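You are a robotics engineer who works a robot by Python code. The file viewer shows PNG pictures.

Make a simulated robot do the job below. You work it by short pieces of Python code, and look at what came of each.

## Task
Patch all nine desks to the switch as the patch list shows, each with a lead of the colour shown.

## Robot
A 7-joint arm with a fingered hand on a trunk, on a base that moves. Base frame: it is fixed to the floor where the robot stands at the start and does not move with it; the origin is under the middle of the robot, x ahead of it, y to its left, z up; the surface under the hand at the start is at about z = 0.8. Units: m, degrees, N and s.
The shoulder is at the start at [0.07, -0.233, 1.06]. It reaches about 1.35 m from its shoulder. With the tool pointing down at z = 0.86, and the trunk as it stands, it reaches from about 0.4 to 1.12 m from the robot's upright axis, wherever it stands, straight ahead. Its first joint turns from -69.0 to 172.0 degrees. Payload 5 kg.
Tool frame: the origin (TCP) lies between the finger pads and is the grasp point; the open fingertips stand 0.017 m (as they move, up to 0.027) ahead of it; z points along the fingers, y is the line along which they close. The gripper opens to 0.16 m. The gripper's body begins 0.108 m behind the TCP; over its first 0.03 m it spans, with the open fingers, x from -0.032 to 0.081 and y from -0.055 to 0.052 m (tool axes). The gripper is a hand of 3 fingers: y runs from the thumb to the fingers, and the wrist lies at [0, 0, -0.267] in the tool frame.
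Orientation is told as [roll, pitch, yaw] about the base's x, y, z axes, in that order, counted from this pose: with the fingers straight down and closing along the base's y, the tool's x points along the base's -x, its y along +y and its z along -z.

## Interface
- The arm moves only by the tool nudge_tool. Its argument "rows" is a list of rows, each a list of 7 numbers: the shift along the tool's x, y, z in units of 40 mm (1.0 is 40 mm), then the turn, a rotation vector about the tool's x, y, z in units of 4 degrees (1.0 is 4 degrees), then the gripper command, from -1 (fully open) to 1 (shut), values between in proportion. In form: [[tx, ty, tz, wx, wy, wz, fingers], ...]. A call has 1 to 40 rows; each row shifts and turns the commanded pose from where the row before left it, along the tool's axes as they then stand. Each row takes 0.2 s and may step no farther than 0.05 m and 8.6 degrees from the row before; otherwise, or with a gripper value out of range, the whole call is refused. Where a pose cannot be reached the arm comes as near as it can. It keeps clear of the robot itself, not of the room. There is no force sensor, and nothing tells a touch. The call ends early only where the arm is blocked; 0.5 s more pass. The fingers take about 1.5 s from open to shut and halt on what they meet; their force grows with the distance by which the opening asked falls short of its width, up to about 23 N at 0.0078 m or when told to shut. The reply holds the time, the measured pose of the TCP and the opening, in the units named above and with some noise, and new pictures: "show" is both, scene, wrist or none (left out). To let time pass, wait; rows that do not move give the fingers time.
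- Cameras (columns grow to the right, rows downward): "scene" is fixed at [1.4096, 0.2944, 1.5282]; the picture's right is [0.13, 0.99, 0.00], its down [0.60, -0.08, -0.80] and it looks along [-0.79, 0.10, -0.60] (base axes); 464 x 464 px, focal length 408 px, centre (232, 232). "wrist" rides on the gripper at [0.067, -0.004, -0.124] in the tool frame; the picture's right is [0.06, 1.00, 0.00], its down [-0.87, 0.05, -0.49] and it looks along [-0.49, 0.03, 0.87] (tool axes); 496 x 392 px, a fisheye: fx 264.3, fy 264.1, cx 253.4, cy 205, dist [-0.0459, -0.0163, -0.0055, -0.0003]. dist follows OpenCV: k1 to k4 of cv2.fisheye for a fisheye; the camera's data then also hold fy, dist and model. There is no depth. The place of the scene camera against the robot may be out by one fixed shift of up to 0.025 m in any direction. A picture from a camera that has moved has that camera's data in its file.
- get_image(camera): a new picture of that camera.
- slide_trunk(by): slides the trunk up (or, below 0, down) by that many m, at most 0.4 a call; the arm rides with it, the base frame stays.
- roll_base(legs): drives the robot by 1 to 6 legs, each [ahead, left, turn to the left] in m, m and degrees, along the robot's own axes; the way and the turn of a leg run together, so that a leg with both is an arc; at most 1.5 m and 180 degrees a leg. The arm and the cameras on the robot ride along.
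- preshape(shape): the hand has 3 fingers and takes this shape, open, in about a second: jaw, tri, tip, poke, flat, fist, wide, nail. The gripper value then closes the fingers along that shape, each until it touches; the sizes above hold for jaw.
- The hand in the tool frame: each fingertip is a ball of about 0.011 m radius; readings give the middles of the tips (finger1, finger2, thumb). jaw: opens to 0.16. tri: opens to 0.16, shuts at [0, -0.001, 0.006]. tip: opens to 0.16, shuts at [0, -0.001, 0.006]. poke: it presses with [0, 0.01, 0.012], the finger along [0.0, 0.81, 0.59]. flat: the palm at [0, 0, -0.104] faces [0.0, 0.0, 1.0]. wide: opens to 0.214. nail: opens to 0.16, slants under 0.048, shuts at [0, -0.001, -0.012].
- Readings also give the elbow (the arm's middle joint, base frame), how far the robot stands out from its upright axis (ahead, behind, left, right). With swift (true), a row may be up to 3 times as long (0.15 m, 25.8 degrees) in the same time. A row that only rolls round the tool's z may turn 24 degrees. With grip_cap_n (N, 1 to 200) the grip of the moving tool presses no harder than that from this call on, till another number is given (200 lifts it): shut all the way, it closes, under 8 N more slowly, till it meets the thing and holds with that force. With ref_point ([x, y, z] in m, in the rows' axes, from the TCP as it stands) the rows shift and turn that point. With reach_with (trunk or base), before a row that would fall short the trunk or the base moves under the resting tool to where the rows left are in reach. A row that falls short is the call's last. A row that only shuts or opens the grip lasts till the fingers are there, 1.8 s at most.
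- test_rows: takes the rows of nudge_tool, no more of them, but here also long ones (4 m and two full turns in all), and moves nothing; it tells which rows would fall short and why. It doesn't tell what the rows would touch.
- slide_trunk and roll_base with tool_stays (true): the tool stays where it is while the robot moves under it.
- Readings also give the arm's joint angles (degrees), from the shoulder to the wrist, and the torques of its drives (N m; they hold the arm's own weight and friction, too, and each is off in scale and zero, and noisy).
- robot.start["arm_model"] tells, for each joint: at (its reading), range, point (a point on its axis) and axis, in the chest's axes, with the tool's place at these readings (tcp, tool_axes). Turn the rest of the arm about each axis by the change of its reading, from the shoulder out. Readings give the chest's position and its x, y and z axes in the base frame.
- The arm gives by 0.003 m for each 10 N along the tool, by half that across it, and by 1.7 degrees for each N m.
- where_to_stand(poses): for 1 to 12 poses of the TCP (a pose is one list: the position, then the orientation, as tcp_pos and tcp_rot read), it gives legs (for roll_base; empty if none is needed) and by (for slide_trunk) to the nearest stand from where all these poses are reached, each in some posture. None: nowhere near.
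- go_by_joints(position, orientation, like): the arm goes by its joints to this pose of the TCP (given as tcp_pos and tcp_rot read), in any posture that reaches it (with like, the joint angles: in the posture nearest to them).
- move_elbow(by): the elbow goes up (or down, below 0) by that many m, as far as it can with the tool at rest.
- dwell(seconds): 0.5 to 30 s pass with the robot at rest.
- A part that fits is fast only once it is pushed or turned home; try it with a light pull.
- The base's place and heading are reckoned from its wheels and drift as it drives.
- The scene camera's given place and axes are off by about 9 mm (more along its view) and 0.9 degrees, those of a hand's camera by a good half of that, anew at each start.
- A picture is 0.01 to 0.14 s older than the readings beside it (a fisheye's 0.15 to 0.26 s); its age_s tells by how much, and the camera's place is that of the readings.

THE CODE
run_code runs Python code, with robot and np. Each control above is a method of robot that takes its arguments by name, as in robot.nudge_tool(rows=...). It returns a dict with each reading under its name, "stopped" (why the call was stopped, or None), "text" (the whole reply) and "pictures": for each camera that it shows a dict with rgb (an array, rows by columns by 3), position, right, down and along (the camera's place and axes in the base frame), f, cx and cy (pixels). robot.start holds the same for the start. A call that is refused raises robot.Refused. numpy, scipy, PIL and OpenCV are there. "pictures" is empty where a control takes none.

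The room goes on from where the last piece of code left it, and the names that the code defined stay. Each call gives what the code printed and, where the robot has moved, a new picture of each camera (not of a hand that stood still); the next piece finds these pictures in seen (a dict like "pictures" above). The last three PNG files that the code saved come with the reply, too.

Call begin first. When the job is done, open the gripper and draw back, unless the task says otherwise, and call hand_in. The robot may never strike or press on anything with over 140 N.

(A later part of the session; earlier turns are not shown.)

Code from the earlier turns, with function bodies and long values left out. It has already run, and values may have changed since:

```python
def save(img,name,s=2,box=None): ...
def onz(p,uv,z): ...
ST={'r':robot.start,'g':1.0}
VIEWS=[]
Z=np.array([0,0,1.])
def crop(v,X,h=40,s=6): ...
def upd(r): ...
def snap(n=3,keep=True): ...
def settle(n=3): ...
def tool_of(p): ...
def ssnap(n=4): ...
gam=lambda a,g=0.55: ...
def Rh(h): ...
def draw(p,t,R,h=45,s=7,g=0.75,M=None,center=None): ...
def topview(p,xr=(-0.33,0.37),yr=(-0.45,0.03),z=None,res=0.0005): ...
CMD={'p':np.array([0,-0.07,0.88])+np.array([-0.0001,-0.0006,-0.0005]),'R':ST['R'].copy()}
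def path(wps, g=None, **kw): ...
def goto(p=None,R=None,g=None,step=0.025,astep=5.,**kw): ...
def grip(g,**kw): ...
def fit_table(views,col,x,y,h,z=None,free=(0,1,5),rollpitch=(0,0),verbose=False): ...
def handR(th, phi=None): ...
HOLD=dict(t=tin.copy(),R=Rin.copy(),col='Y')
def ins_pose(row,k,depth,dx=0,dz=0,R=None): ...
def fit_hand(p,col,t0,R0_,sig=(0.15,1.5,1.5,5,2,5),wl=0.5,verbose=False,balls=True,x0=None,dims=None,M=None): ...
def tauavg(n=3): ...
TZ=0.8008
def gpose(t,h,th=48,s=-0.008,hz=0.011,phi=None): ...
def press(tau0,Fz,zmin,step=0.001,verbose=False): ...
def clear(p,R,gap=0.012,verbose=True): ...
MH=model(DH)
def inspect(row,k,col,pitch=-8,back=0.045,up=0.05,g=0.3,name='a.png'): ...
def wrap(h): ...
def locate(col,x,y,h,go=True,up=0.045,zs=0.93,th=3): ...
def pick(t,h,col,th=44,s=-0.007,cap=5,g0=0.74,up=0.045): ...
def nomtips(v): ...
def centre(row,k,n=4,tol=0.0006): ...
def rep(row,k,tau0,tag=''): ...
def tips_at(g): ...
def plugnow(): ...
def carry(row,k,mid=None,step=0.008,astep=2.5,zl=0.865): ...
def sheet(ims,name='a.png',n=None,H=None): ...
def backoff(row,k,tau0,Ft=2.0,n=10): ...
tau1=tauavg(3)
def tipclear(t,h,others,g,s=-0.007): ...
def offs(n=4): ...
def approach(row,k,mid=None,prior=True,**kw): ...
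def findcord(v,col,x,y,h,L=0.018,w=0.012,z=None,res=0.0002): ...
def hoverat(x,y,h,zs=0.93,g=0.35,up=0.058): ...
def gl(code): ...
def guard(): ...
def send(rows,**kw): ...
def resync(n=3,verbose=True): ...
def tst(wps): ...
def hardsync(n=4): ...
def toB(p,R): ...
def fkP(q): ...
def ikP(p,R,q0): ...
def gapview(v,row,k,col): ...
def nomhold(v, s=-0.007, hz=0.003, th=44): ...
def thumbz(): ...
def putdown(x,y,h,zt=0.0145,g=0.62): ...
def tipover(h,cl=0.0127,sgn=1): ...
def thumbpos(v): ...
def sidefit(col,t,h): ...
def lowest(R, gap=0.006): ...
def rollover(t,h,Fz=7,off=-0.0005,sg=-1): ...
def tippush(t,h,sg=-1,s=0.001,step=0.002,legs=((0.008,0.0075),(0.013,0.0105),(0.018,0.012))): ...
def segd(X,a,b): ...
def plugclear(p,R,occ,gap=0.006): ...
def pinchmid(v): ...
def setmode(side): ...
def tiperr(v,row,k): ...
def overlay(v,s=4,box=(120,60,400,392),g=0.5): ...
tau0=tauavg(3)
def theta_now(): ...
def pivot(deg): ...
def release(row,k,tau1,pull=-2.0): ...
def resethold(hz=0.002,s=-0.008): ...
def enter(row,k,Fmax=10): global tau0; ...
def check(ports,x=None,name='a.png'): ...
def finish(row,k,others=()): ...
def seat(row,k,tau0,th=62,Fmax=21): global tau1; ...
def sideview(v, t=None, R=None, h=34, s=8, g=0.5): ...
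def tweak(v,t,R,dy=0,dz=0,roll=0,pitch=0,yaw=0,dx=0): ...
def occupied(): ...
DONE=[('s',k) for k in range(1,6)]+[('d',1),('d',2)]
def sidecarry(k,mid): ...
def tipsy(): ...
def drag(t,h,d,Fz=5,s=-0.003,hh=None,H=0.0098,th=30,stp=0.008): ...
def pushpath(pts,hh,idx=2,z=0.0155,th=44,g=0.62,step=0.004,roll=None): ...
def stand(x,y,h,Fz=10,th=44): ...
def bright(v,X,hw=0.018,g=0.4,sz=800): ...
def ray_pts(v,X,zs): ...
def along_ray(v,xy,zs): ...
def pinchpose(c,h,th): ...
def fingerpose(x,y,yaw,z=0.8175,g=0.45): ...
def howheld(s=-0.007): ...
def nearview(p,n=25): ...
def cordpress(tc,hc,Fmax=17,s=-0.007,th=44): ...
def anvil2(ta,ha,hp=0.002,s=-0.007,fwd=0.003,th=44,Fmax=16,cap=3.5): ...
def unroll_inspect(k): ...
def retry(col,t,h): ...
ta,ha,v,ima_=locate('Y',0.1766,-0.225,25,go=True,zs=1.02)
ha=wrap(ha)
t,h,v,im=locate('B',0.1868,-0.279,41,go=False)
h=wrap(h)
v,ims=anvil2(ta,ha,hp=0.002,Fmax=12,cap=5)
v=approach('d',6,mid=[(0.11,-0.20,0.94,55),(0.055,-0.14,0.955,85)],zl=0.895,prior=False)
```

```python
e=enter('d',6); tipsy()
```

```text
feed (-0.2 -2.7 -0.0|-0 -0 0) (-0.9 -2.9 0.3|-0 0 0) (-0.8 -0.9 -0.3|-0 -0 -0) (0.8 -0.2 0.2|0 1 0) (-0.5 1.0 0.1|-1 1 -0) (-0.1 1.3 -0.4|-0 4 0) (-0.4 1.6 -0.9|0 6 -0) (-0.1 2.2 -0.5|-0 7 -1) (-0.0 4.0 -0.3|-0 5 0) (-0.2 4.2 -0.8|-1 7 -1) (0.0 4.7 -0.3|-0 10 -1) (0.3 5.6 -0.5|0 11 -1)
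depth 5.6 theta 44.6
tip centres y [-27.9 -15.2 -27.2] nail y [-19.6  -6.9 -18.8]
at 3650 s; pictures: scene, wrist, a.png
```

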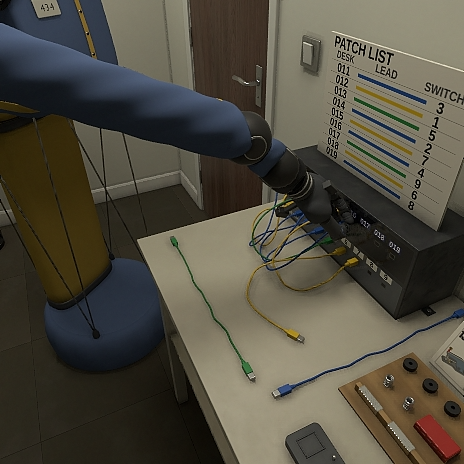

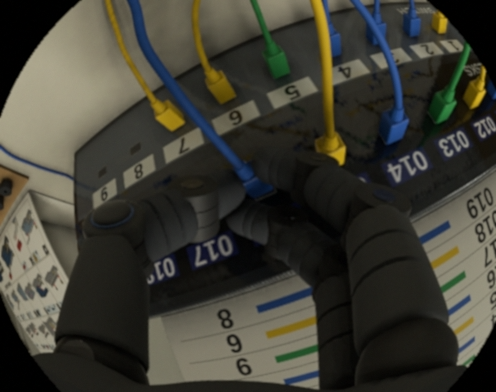

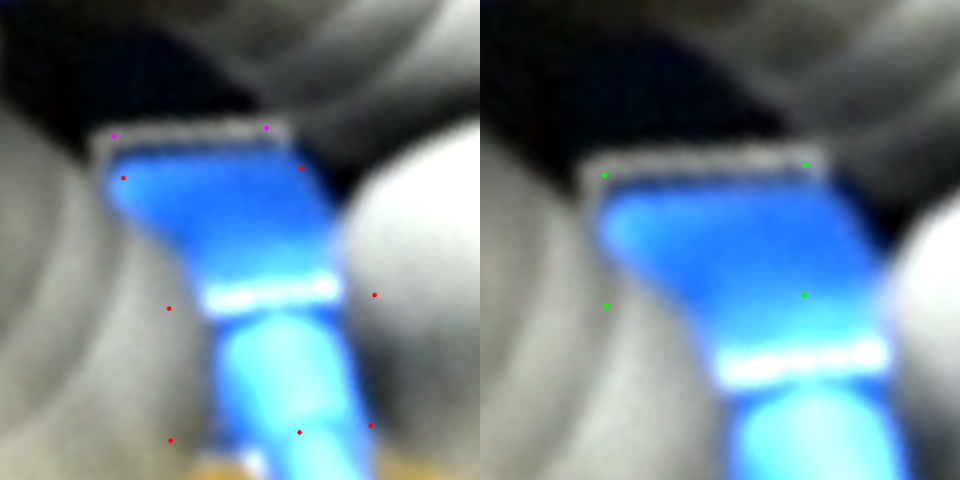

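```python
e=seat('d',6,tau0); print(e); tipsy()
```

```text
backoff F [ 0.5  2.1 -1.8]
centred 8 [-0.4  4.6 -0. ]
feed (-0.4 4.6 0.0|0 -0 0) (-0.2 4.9 0.4|0 1 1) (0.3 5.3 0.3|1 4 0) (0.6 6.0 -0.1|1 7 -1) (0.6 6.2 0.2|1 8 -0) (0.4 7.0 0.5|1 9 -1) (0.4 7.5 0.5|1 11 -1) (0.4 10.6 1.0|1 7 0) (0.5 10.9 0.5|1 8 -1) (0.1 11.3 0.6|1 8 -1) (0.2 11.7 0.8|1 11 -0) (0.2 11.9 0.6|3 14 -2) (0.2 12.1 0.8|2 16 -0) (0.1 12.2 0.6|1 17 -2) (-0.0 12.5 0.7|0 21 -1) (-0.0 12.7 0.9|1 23 1)
[-0.      0.0127  0.0009]
tip centres y [-19.9 -14.1 -20.9] nail y [ -9.3  -3.6 -10.4]
at 3682 s; pictures: scene, wrist, b.png
```

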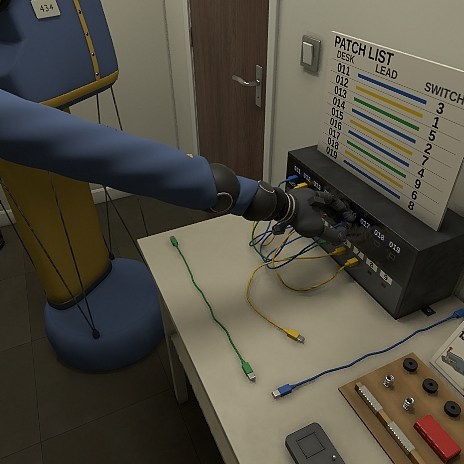

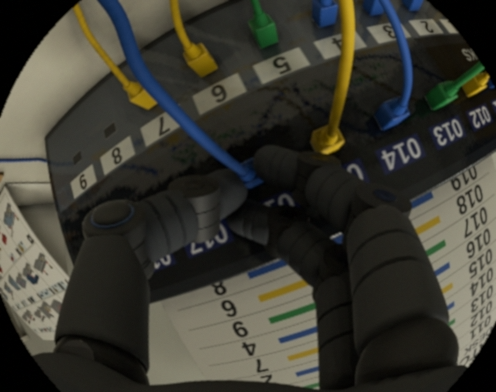

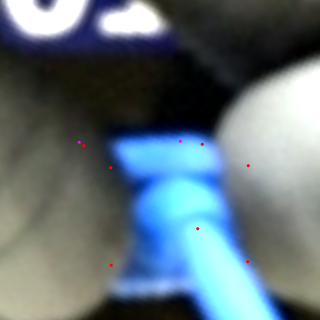

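```python
release('d',6,tau1)
a_=CMD['p'].copy(); a_[2]=max(a_[2],1.02); a_[1]=min(a_[1],-0.09)
path([(a_,CMD['R'],0.012,3),(a_,Rh(90)@handR(35),0.015,4)]); resync()
inspect('d',6,'B')
DONE.append(('d',6))
s_=ssnap(6); save(gam(topview(s_,xr=(-0.33,0.45),yr=(-0.45,0.25),res=0.0008),0.7),'b.png',1)
```

```text
pull (-0.0 12.7 0.9|1 23 0) (-0.1 12.4 0.8|-0 16 -2) (-0.1 11.9 1.1|0 10 0) (-0.1 11.9 1.1|0 9 0) (-0.3 11.8 1.3|-1 7 1) (-0.6 11.4 1.1|-2 5 -2) (-0.7 11.1 1.1|-2 1 -2) (-0.9 10.7 0.9|-3 -3 -3)
resync [ 2.6 -0.4  0.4] [-0.11  0.11  0.23]
hand fit [ 0.63  0.42  0.02 -0.79 -0.14 -0.04  1.04 -0.01] rms 0.30 tip shift [0.63 0.41 0.08]
d 6 nf 5 gap mm 0.4
at 3712 s; pictures: scene, wrist, a.png, b.png
```

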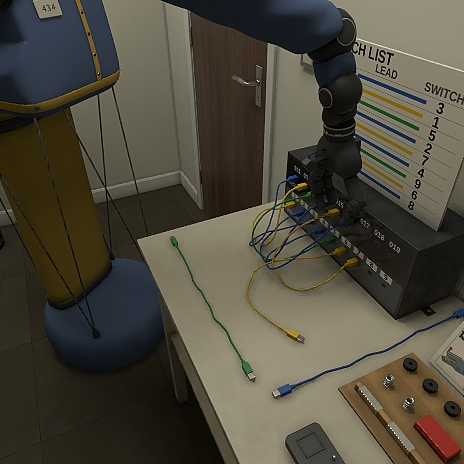

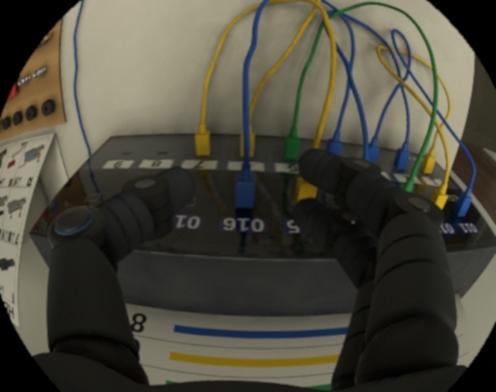

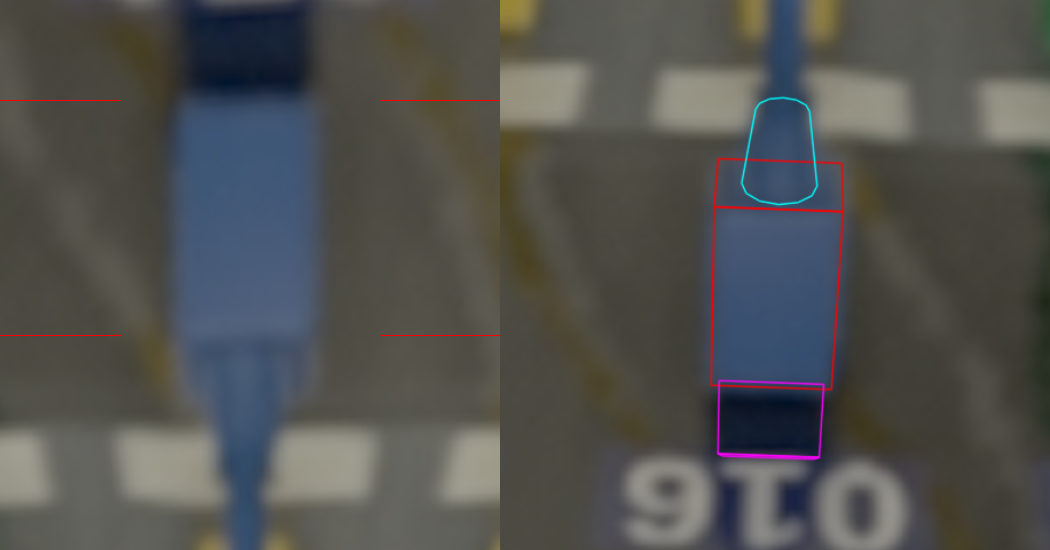

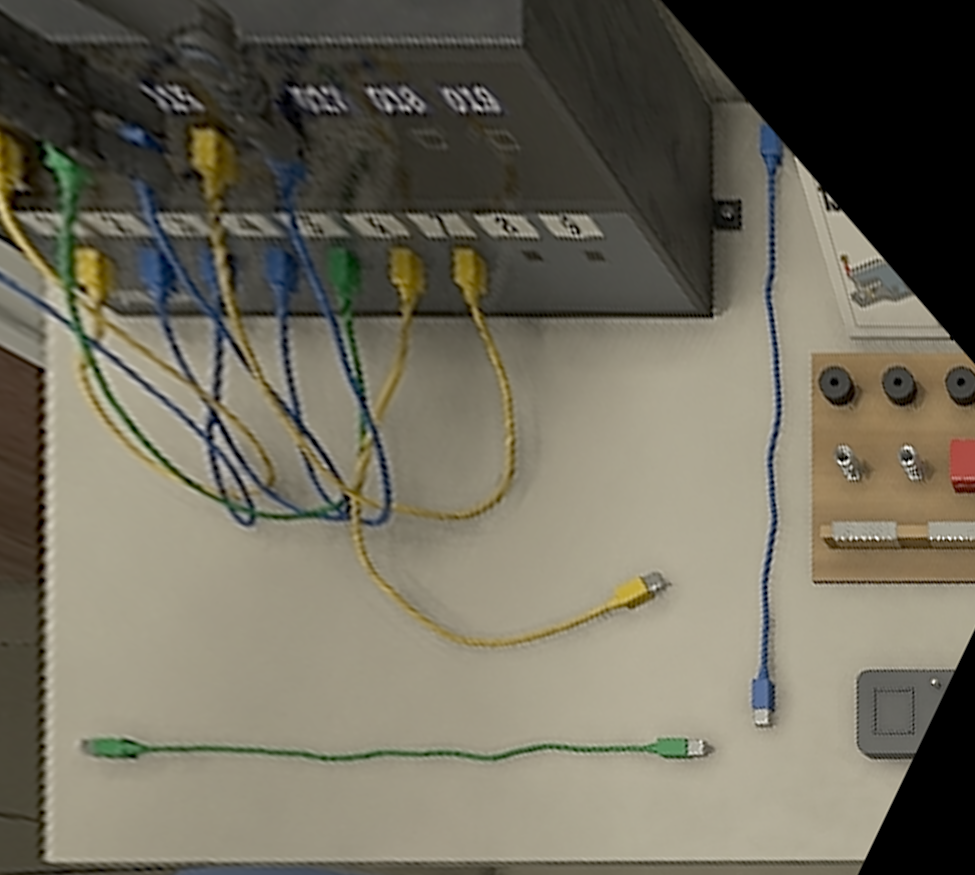

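```python
v=hoverat(0.27,-0.31,20,zs=1.02)
t,Rp_,h,rms_=fit_table([v],'B',0.281,-0.309,-90,verbose=True); print(t,h)
im=draw(v,t,Rp_,40,6)
resync()
sheet([im,gam(v['rgb'],0.7)],H=600)
for hh_ in (-20,-40,-60,-75,-90):
    pg_,Rg_=gpose(t,hh_,44,-0.007)
    print(hh_,end=' '); tst([(CMD['p'],Rh(20)@handR(44)),(pg_+Z*0.04,Rg_),(pg_,Rg_)])
```

```text
plug B [ 0.2807 -0.3092  0.8057] h -90.6 rms 0.039 rp [0. 0.]
[ 0.2807 -0.3092  0.8057] -90.55929712669423
resync [-1.3 -2.2  0.2] [-0.02  0.15 -0.21]
-20 13 every row is in reach
fingertips at the last pose, as now bent (base frame): [[0.966, 0.467, 0.819], [0.986, 0.453, 0.838], [0.952, 0.394, 0.804]]
-40 15 every row is in reach
fingertips at the last pose, as now bent (base frame): [[0.978, 0.465, 0.819], [0.992, 0.445, 0.837], [0.94, 0.401, 0.804]]
-60 18 every row is in reach
fingertips at the last pose, as now bent (base frame): [[0.989, 0.459, 0.819], [0.995, 0.436, 0.837], [0.931, 0.411, 0.803]]
-75 19 every row is in reach
fingertips at the last pose, as now bent (base frame): [[0.995, 0.452, 0.819], [0.995, 0.428, 0.838], [0.927, 0.421, 0.804]]
-90 21 would fall short: row 21 (row 21: the arm is stretched; short by 0.034 m and 0.0 degrees; the last pose is in reach with the trunk moved by -0.05 m; with reach_with the robot looks for a place from which the rows are in reach)
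fingertips at the last pose, as now bent (base frame): [[0.999, 0.444, 0.819], [0.993, 0.421, 0.837], [0.926, 0.432, 0.804]]
at 3722 s; pictures: scene, wrist, a.png
```

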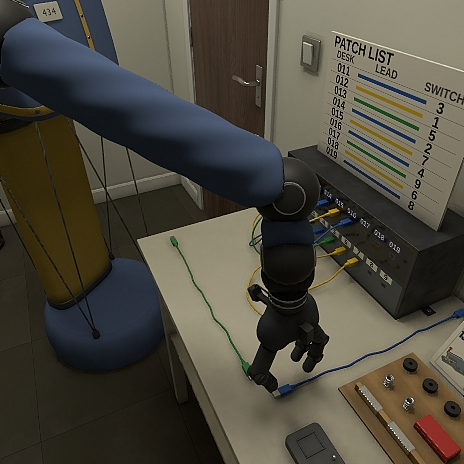

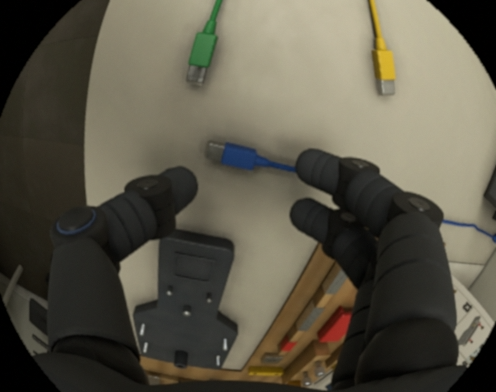

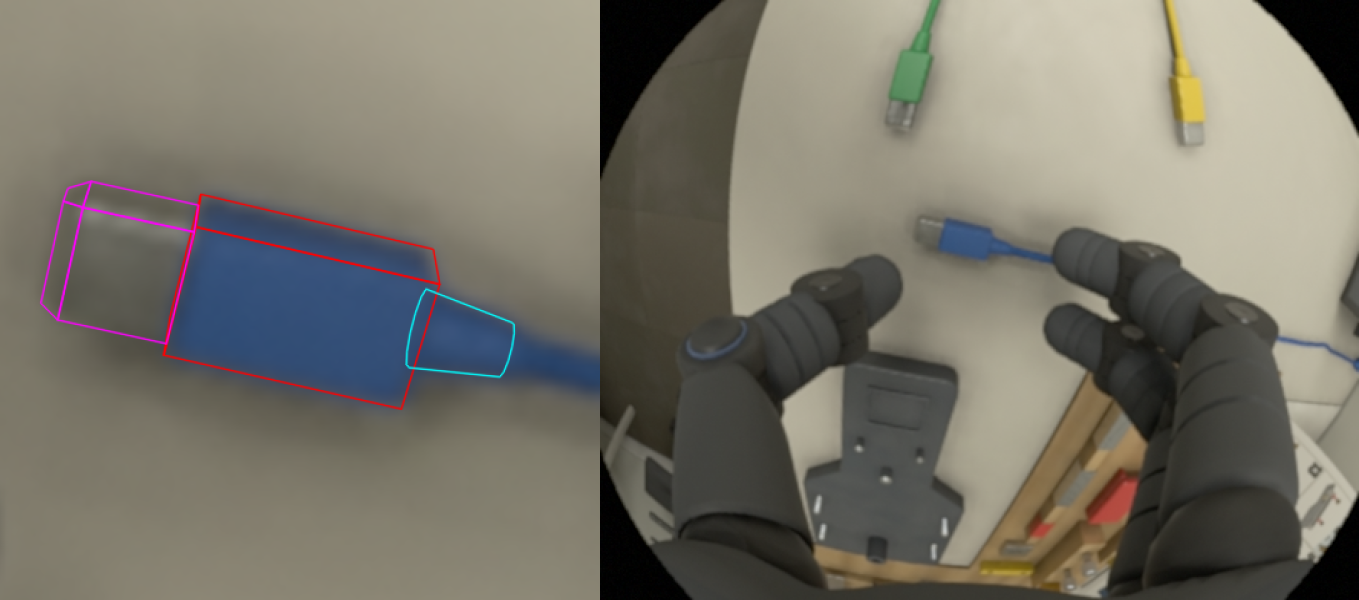

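```python
pushpath([(0.257,-0.321),(0.280,-0.324),(0.300,-0.320)],55,idx=2,z=0.0142,step=0.003)
v=hoverat(0.28,-0.30,0,zs=0.88)
sheet([gam(v['rgb'],0.7)],H=784)
```

```text
resync [-1.9  0.4 -0.5] [0.14 0.04 0.05]
at 3738 s; pictures: scene, wrist, a.png
```

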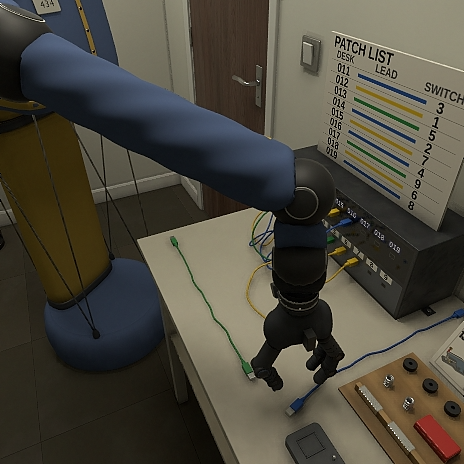

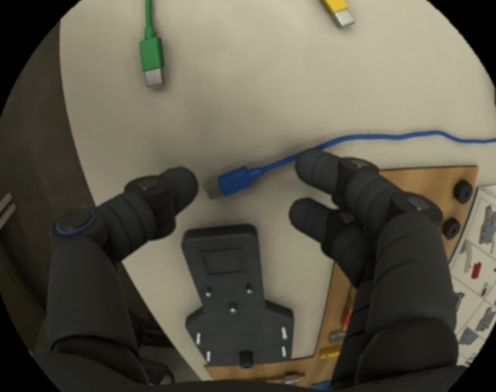

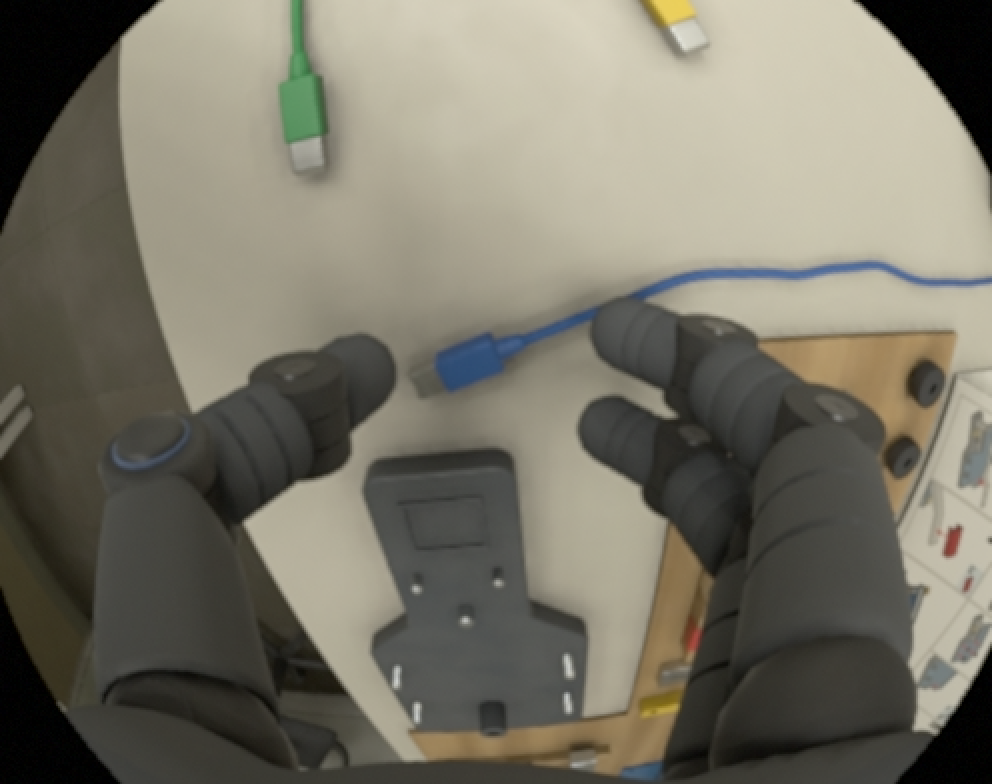

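```python
X_=onz(v,np.array([[235.,181.]]),TZ+0.007)[0]
t,Rp_,h,rms_=fit_table([v],'B',X_[0],X_[1],-66,verbose=True)
print(onz(v,np.array([[184.,232.],[256.,226.]]),TZ+0.012))
A_=Rh(h); q0_=t+A_@np.array([-0.027,0.021,0]); q1_=q0_+0.022*(-A_[:,1]); q2_=q1_+np.array([-0.028,-0.004,0])
print(q0_,q1_,q2_)
pushpath([q0_[:2],q1_[:2],q2_[:2]],80,idx=2,z=0.0136,step=0.003)
v=hoverat(0.27,-0.30,-10,zs=0.88)
sheet([gam(v['rgb'],0.7)],H=784)
```

```text
plug B [ 0.3157 -0.3043  0.8057] h -72.8 rms 0.033 rp [0. 0.]
[[ 0.3551 -0.3528  0.8128]
 [ 0.3559 -0.2921  0.8128]]
[ 0.3278 -0.2723  0.8057] [ 0.3068 -0.2788  0.8057] [ 0.2788 -0.2828  0.8057]
resync [2.1 1.1 0.3] [-0.25 -0.21 -0.07]
at 3759 s; pictures: scene, wrist, a.png
```

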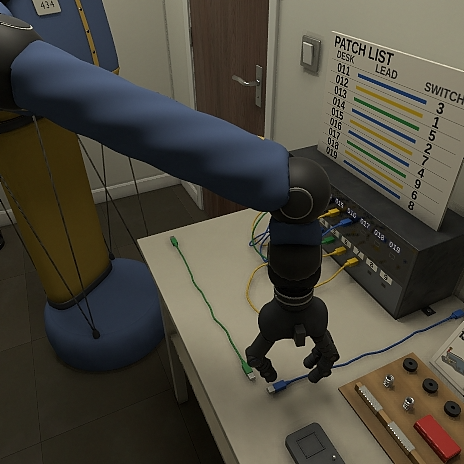

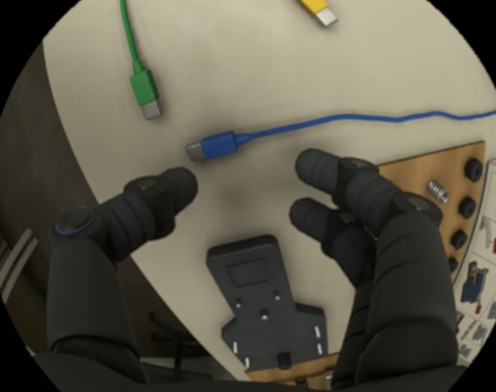

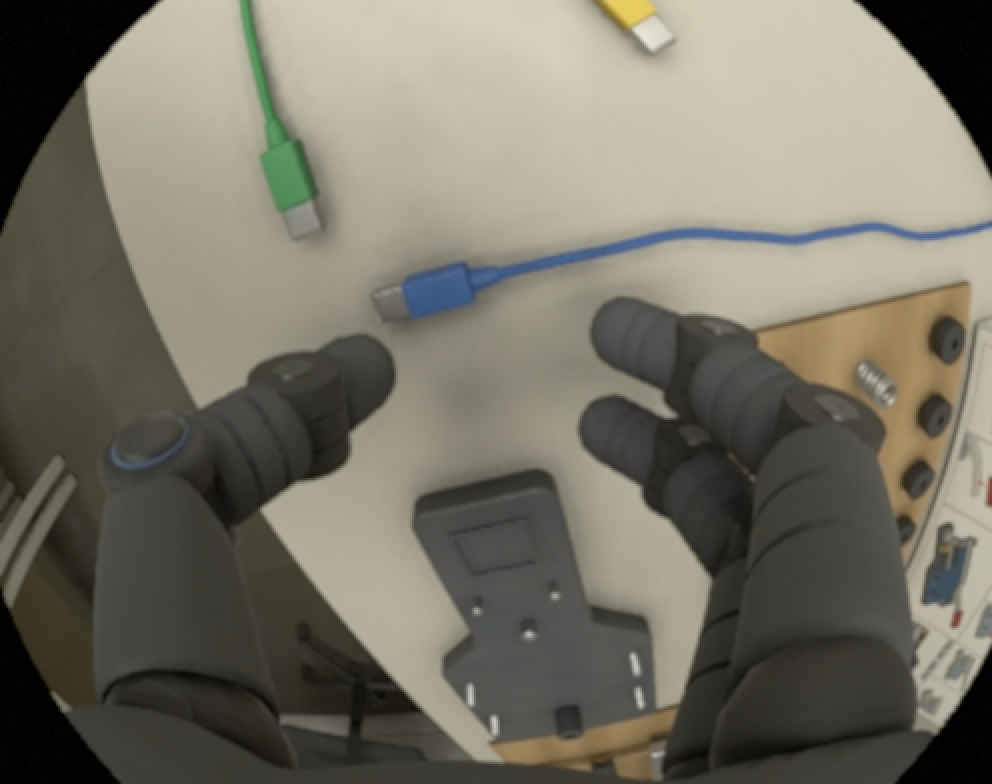

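```python
X_=onz(v,np.array([[219.,146.]]),TZ+0.007)[0]
t,Rp_,h,rms_=fit_table([v],'B',X_[0],X_[1],-90,verbose=True)
X_=onz(v,np.array([[145.,88.]]),TZ+0.007)[0]
ta,Rp_,ha,rms_=fit_table([v],'G',X_[0],X_[1],0,verbose=True)
ta,ha,v,ima_=locate('G',ta[0],ta[1],ha,go=False); ha=wrap(ha); print(ta,ha)
goto(np.array([0.26,-0.30,0.93]),Rh(-10)@handR(10,8),step=0.012)
r_=robot.slide_trunk(by=-0.12,tool_stays=True); print(r_['text']); upd(r_)
print(np.round(ST['p']-CMD['p'],4))
hardsync()
for hh_ in (-60,-90,-100):
    pg_,Rg_=gpose(t,hh_,44,-0.007)
    print(hh_,end=' '); tst([(CMD['p'],Rh(-30)@handR(44)),(pg_+Z*0.04,Rg_),(pg_,Rg_)])
sheet([ima_])
```

```text
plug B [ 0.2691 -0.3121  0.8057] h -91.3 rms 0.030 rp [0. 0.]
plug G [ 0.2107 -0.3496  0.8057] h 0.6 rms 0.039 rp [0. 0.]
plug G [ 0.2099 -0.3506  0.8057] h -0.3 rms 0.040 rp [0. 0.]
[ 0.2099 -0.3506  0.8057] -0.28883734789954474
time: 3764.8
tcp_pos: [0.9427, 0.4358, 0.933]
tcp_rot: [3.8, -9.4, 0.6]
finger_gap: 0.0523
shape: jaw
fingertips: [[0.0144, 0.0363, 0.0061], [-0.0148, 0.0367, 0.0053], [-0.0002, -0.0385, 0.0056]]
joint angles: [95.8, 38.5, -103.8, 67.7, -77.6, -1.5, 85.0]
joint torques: [57.39, -2.53, 15.9, -2.08, 0.55, 0.02, -0.13]
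elbow: [0.8008, -0.0079, 1.3461]
trunk travel left (down, up): [-0.697, 0.243]
robot x, y, heading: [0.0439, -0.145, 56.4]
stands out: [1.053, 0.28, 0.28, 0.651]
chest position: [0.0522, -0.1387, 1.3086]
chest axes: [[0.5538, 0.8326, -0.0054], [-0.8326, 0.5539, 0.0044], [0.0067, 0.002, 1.0]]
[-0.001   0.0033  0.0026]
-60 12 every row is in reach
fingertips at the last pose, as now bent (base frame): [[0.98, 0.45, 0.818], [0.987, 0.428, 0.837], [0.923, 0.404, 0.803]]
-90 16 would fall short: row 12, 13, 14, 15 (row 12: joint 3, 5 at its end (1 is at the shoulder); short by 0.003 m and 5.0 degrees; another posture of the arm reaches the last pose; with reach_with the robot looks for a place from which the rows are in reach)
fingertips at the last pose, as now bent (base frame): [[0.991, 0.436, 0.818], [0.985, 0.413, 0.837], [0.918, 0.424, 0.803]]
-100 17 would fall short: row 12, 13, 14, 15, 16 (row 12: joint 3, 5 at its end (1 is at the shoulder); short by 0.003 m and 5.0 degrees; another posture of the arm reaches the last pose; with reach_with the robot looks for a place from which the rows are in reach)
fingertips at the last pose, as now bent (base frame): [[0.992, 0.43, 0.818], [0.983, 0.408, 0.837], [0.918, 0.431, 0.803]]
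at 3767 s; pictures: scene, wrist, a.png
```

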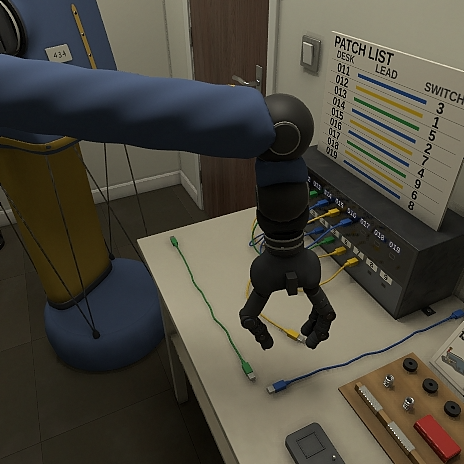

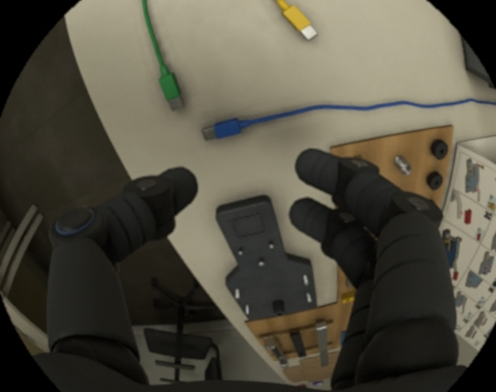

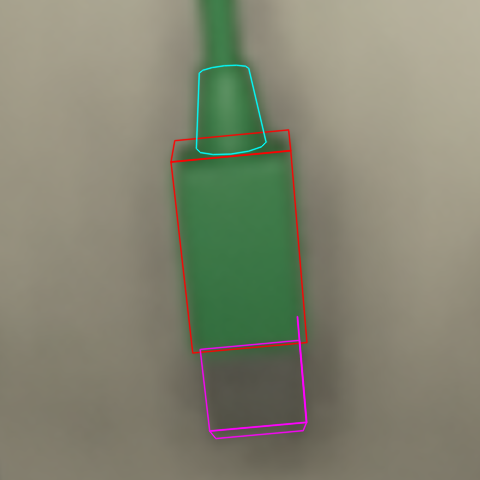

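```python
print([j_['range'] for j_ in robot.start['arm_model']['joints']] if 'joints' in robot.start['arm_model'] else robot.start['arm_model'])
for th_ in (40,36,32,28):
    pg_,Rg_=gpose(t,-91,th_,-0.007)
    print(th_,np.round(lowest(Rg_)*1000,1) if np.isscalar(lowest(Rg_)) else lowest(Rg_),end=' '); tst([(CMD['p'],Rh(-30)@handR(th_)),(pg_+Z*0.045,Rg_),(pg_,Rg_)])
print(lowest(gpose(t,-91,44,-0.007)[1]))
```

```text
{'at': [152.84, -9.0, -100.13, 79.06, -83.68, 64.57, 85.88], 'range': [[-66.0, 170.0], [-23.0, 147.0], [-147.0, 147.0], [2.0, 144.0], [-84.0, 84.0], [-115.0, 115.0], [-172.0, 172.0]], 'point': [[0.0668, -0.145, 0.0008], [0.0668, -0.2329, 0.0008], [0.1423, -0.2065, 0.1491], [0.3218, -0.1082, 0.4869], [0.41, 0.3081, 0.5013], [0.4951, 0.3021, 0.4613], [0.4953, 0.3021, 0.4063]], 'axis': [[0.0, -1.0, 0.0003], [0.8911, -0.0001, -0.4538], [0.4482, 0.1567, 0.8801], [-0.8897, 0.1738, 0.4222], [0.4236, -0.0306, 0.9053], [0.0713, 0.9975, 0.0003], [0.0052, 0.0, -1.0]], 'slides': [False, False, False, False, False, False, False], 'tcp': [0.4965, 0.3021, 0.1946], 'tool_axes': [[-1.0, -0.0005, -0.0052], [-0.0005, 1.0, 0.0], [0.0052, 0.0, -1.0]]}
40 (np.float64(-0.015749682823595693), 'tnail') 15 would fall short: row 12, 13, 14 (row 12: joint 3, 5 at its end (1 is at the shoulder); short by 0.008 m and 8.0 degrees; another posture of the arm reaches the last pose; with reach_with the robot looks for a place from which the rows are in reach)
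fingertips at the last pose, as now bent (base frame): [[0.991, 0.435, 0.818], [0.985, 0.411, 0.835], [0.917, 0.425, 0.803]]
36 (np.float64(-0.015976260216710163), 'tnail') 15 would fall short: row 12, 13, 14 (row 12: joint 3, 5 at its end (1 is at the shoulder); short by 0.003 m and 3.0 degrees; another posture of the arm reaches the last pose; with reach_with the robot looks for a place from which the rows are in reach)
fingertips at the last pose, as now bent (base frame): [[0.991, 0.434, 0.817], [0.986, 0.409, 0.833], [0.917, 0.426, 0.804]]
32 (np.float64(-0.016129874775457242), 'tnail') 15 would fall short: row 13, 14 (row 13: joint 3, 5 at its end (1 is at the shoulder); short by 0.004 m and 4.0 degrees; another posture of the arm reaches the last pose; with reach_with the robot looks for a place from which the rows are in reach)
fingertips at the last pose, as now bent (base frame): [[0.991, 0.434, 0.817], [0.987, 0.408, 0.831], [0.917, 0.426, 0.804]]
28 (np.float64(-0.01620977810514798), 'tnail') 15 would fall short: row 14 (row 14: joint 3, 5 at its end (1 is at the shoulder); short by 0.006 m and 6.0 degrees; another posture of the arm reaches the last pose; with reach_with the robot looks for a place from which the rows are in reach)
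fingertips at the last pose, as now bent (base frame): [[0.991, 0.434, 0.816], [0.987, 0.407, 0.828], [0.917, 0.427, 0.805]]
(np.float64(-0.015451246458397593), 'tnail')
at 3767 s; pictures: scene, wrist
```

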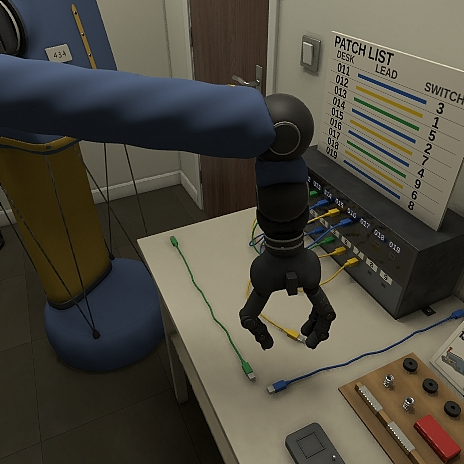

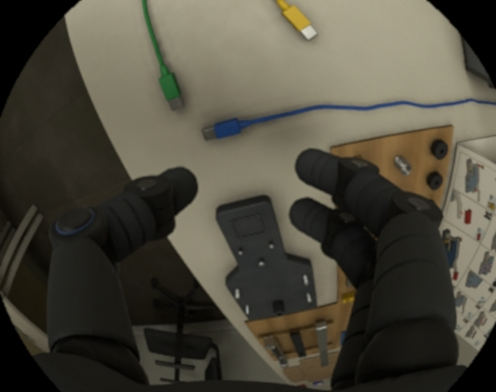

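```python
r_=robot.slide_trunk(by=0.12,tool_stays=True); upd(r_); print(r_['chest position'] if 'chest position' in r_ else '', r_['joint angles'])
hardsync()
def pickrev(t,h,col,th=44,s=-0.003,cap=5,g0=0.76,up=0.045):
    hh=wrap(h+180); pg,Rg=gpose(t,hh,th,-s)
    if clear(pg,Rg,0.021,False)<0.002: raise RuntimeError('too near the box')
    goto(pg+up*Z,Rg,g=g0); resync(2); goto(pg+0.012*Z,Rg,step=0.008); tau0=tauavg(2); v=snap()
    t1,R1,d,rms=fit_hand(v,col,t,Rh(h),sig=(0.15,2,1,1,1,2),verbose=True); im1=draw(v,t1,R1,36,6,M=MH)
    lat=np.clip(d[1],-2.5,2.5)/1000; pg,Rg=gpose(t+Rh(h)[:,1]*lat,hh,th,-s); pg[:2]-=0.5*np.clip(tool_of(v)[0]-CMD['p'],-0.003,0.003)[:2]
    goto(pg+0.006*Z,Rg,step=0.003); upd(robot.dwell(seconds=0.5)); F=press(tau0,4,pg[2]-0.003); z1=(ST['p'][2]-pg[2])*1000
    grip(0.84); upd(robot.dwell(seconds=0.5)); F=press(tau0,9,pg[2]-0.005); z2=(ST['p'][2]-pg[2])*1000; print('touch %.1f pressed %.1f'%(z1,z2),np.round(F,1))
    if z2>5.5: raise RuntimeError('stopped too high')
    grip(1,grip_cap_n=cap); HOLD['col']=col
    goto(CMD['p']+0.008*Z,step=0.002); goto(CMD['p']+0.02*Z,step=0.005); v=settle()
    dd=np.linalg.norm(v['tips'][0]-v['tips'][2]); print('tips %.1f'%(dd*1000))
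    if dd<0.027: raise RuntimeError('nothing held')
    return [im1,gam(crop(v,pinchmid(v),36,6),0.7)]
v=hoverat(t[0],t[1]+0.002,89,zs=0.93)
t,Rp_,h,rms_=fit_table([v],'B',t[0],t[1],-91,verbose=True); h=-91.3 if abs(wrap(h)+91)>8 and abs(wrap(h)-269)>8 else h
resync()
sheet([draw(v,t,Rp_,40,6),gam(v['rgb'],0.7)],H=600)
print(t,h,wrap(h+180))
```

```text
[0.0533, -0.1389, 1.4239] [88.1, 37.3, -104.7, 64.7, -70.2, -4.1, 83.8]
plug B [ 0.2689 -0.3138  0.8057] h -91.3 rms 0.034 rp [0. 0.]
resync [-0.5  3.  -1.2] [-0.26 -0.05  0.08]
[ 0.2689 -0.3138  0.8057] -91.3455798562888 88.6544201437112
at 3780 s; pictures: scene, wrist, a.png
```

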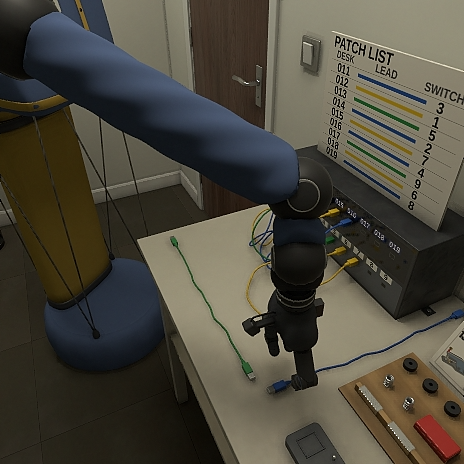

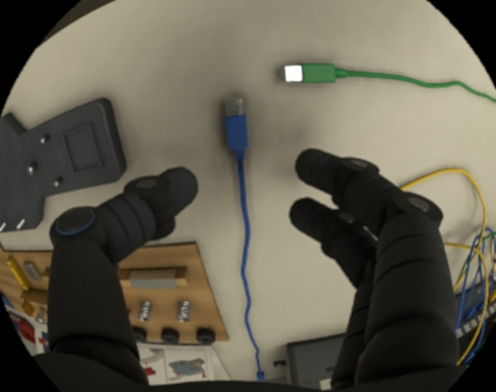

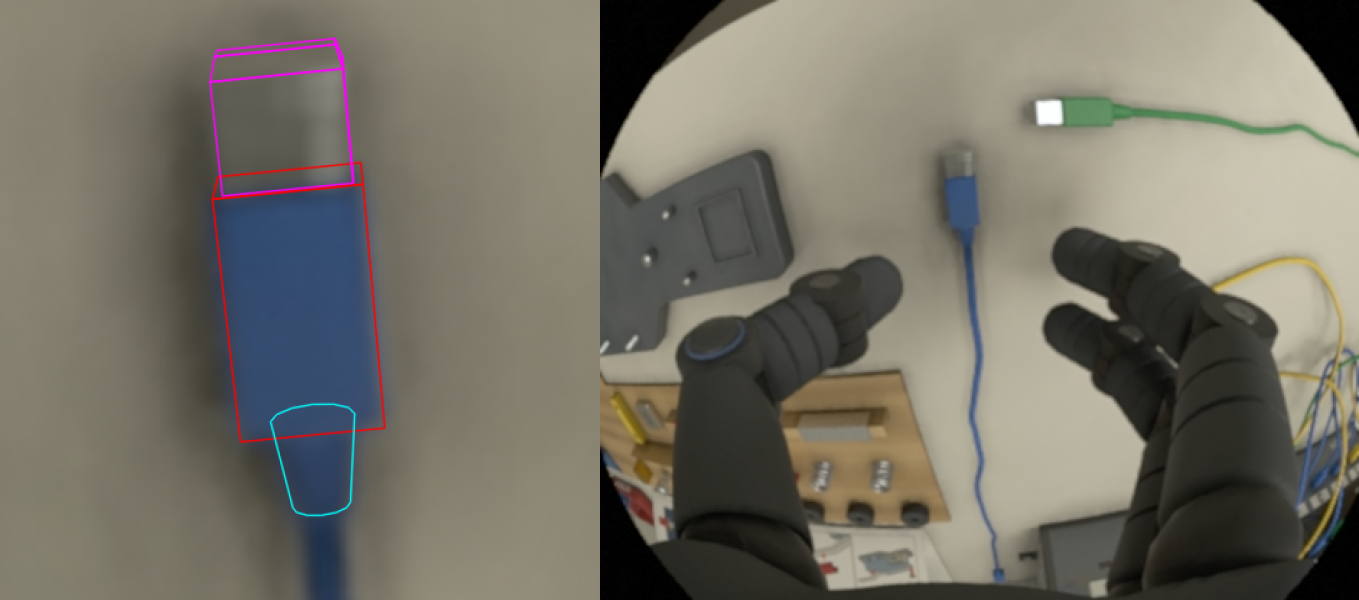

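```python
setmode(False)
ims=pickrev(t,h,'B')
sheet(ims)
```

```text
resync [ 1.3 -1.7  0. ] [ 0.28  0.05 -0.02]
hand fit [ 0.04 -0.51  1.68 -1.37  0.93  0.86  1.85 -4.64] rms 0.34 tip shift [ 0.04 -0.15  1.27]
touch 5.4 pressed 1.1 [ -2.2   0.7 -10.6]
tips 32.2
at 3806 s; pictures: scene, wrist, a.png
```

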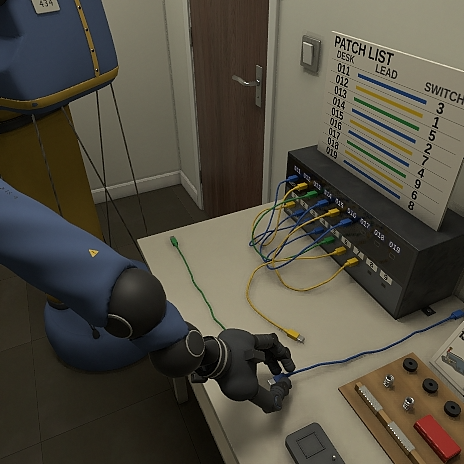

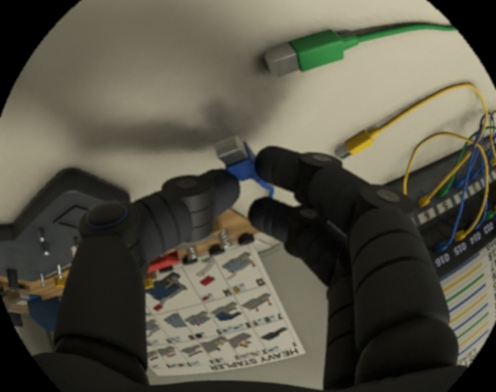

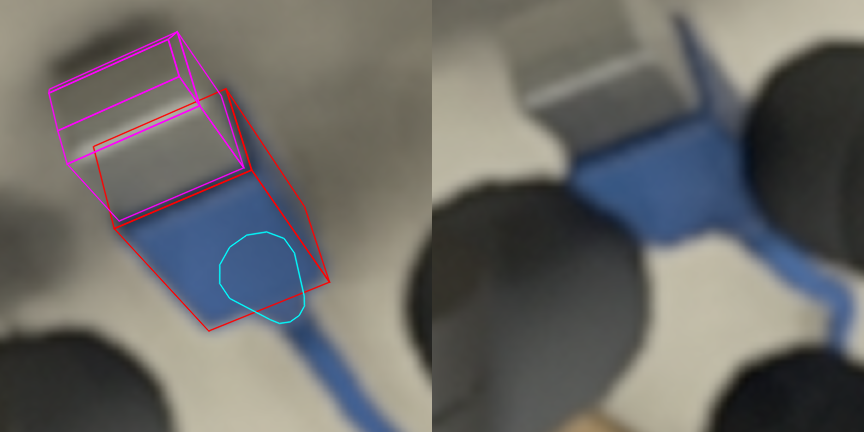

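```python
v,ims=anvil2(ta,ha,hp=0.002,s=-0.003,fwd=0.003,Fmax=12,cap=5)
sheet(ims)
s_=ssnap(6); save(gam(topview(s_,xr=(-0.33,0.45),yr=(-0.45,0.25),res=0.0008),0.7),'b.png',1)
```

```text
resync [-2.2 -2.3  0.3] [-0.29 -0.07  0.01]
(0.0 9.3|0) (-0.1 8.7|-1) (0.8 8.2|-3) (3.3 9.5|-4) (-2.0 4.0|-2) (-0.8 4.2|-2) (-0.6 4.2|-2) (2.0 2.2|-4) (1.2 2.5|-5) (1.1 2.9|-5) (0.4 1.2|-6) (1.9 -0.3|-6)
F [ 0.4  0.2 -5.5] tips 28.9
at 3837 s; pictures: scene, wrist, a.png, b.png
```

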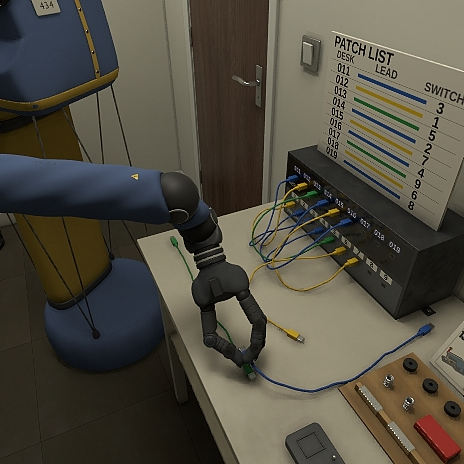

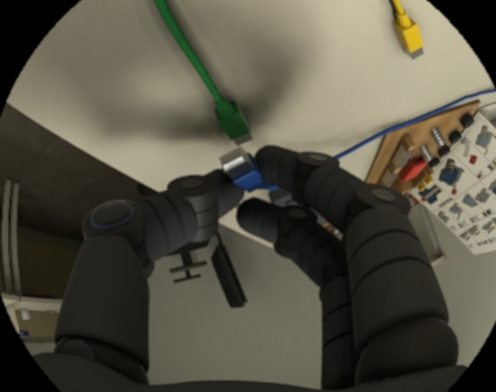

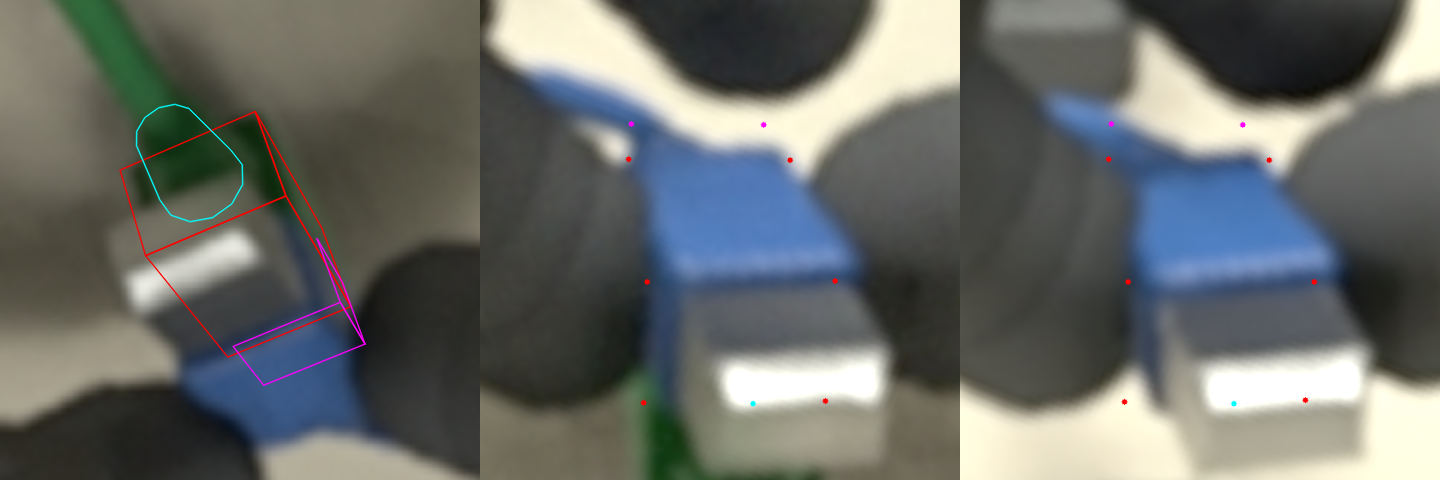

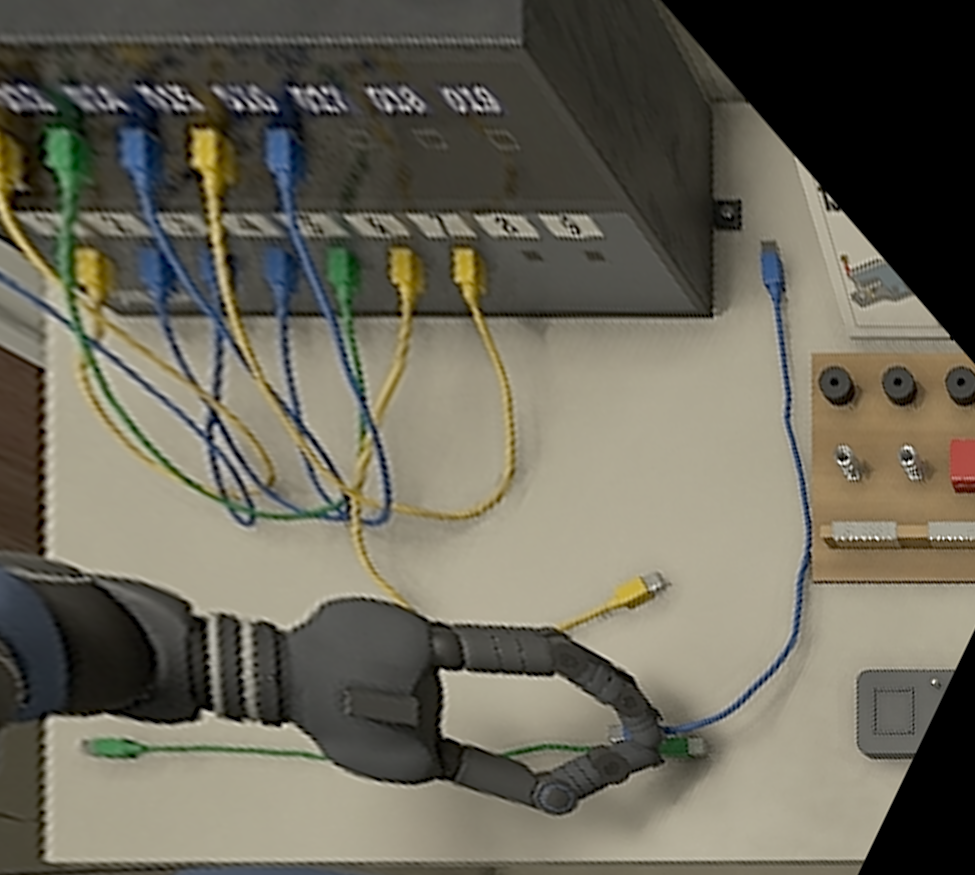

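```python
R_=Rh(10)@handR(44)
W_=[(np.array(q_),R_) for q_ in [(0.18,-0.38,0.92),(0.17,-0.39,1.02),(0.17,-0.39,1.08)]]
tst(W_)
ims_=[]
for i_,w_ in enumerate(W_):
    path([(w_[0],w_[1],0.007,2.5)])
    s_=ssnap(3); ims_.append(gam(topview(s_,xr=(-0.1,0.38),yr=(-0.43,0.08),res=0.0008),0.7))
sheet(ims_,H=630)
```

```text
7 every row is in reach
fingertips at the last pose, as now bent (base frame): [[0.879, 0.335, 1.072], [0.901, 0.325, 1.091], [0.894, 0.31, 1.075]]
at 3847 s; pictures: scene, wrist, a.png
```

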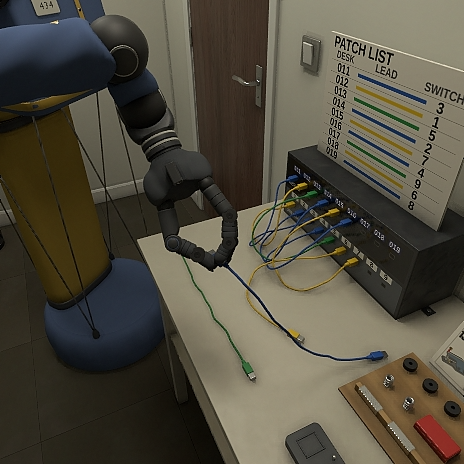

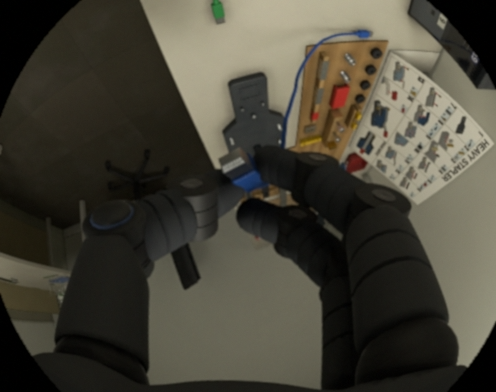

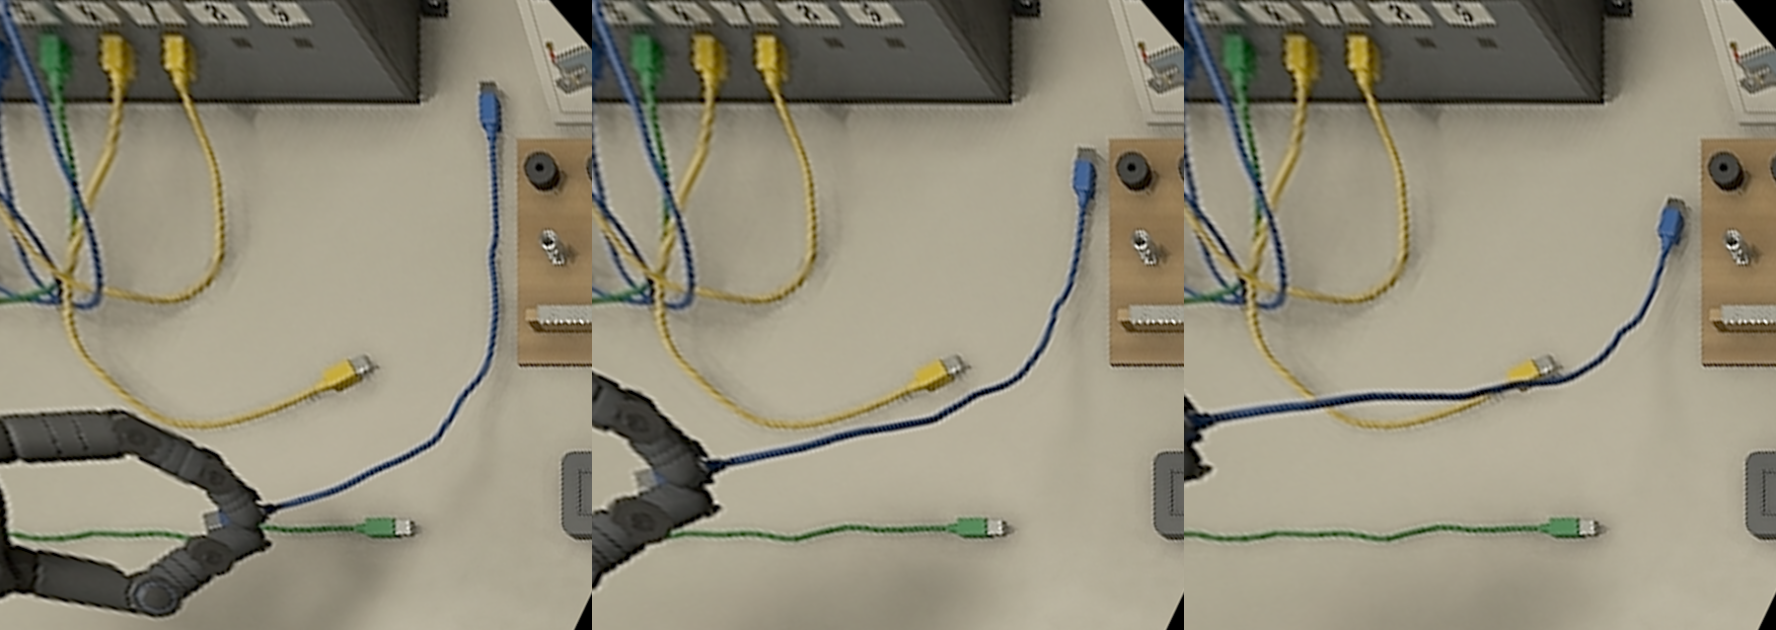

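```python
R_=Rh(25)@handR(44)
W_=[(np.array(q_),R_) for q_ in [(0.11,-0.36,1.08),(0.07,-0.35,1.08),(0.04,-0.35,1.08)]]
tst(W_)
ims_=[]
for i_,w_ in enumerate(W_):
    path([(w_[0],w_[1],0.007,2.5)])
    s_=ssnap(3); ims_.append(gam(topview(s_,xr=(-0.1,0.38),yr=(-0.43,0.08),res=0.0008),0.7))
sheet(ims_,H=630)
```

```text
4 every row is in reach
fingertips at the last pose, as now bent (base frame): [[0.739, 0.327, 1.073], [0.764, 0.324, 1.091], [0.761, 0.308, 1.074]]
at 3854 s; pictures: scene, wrist, a.png
```

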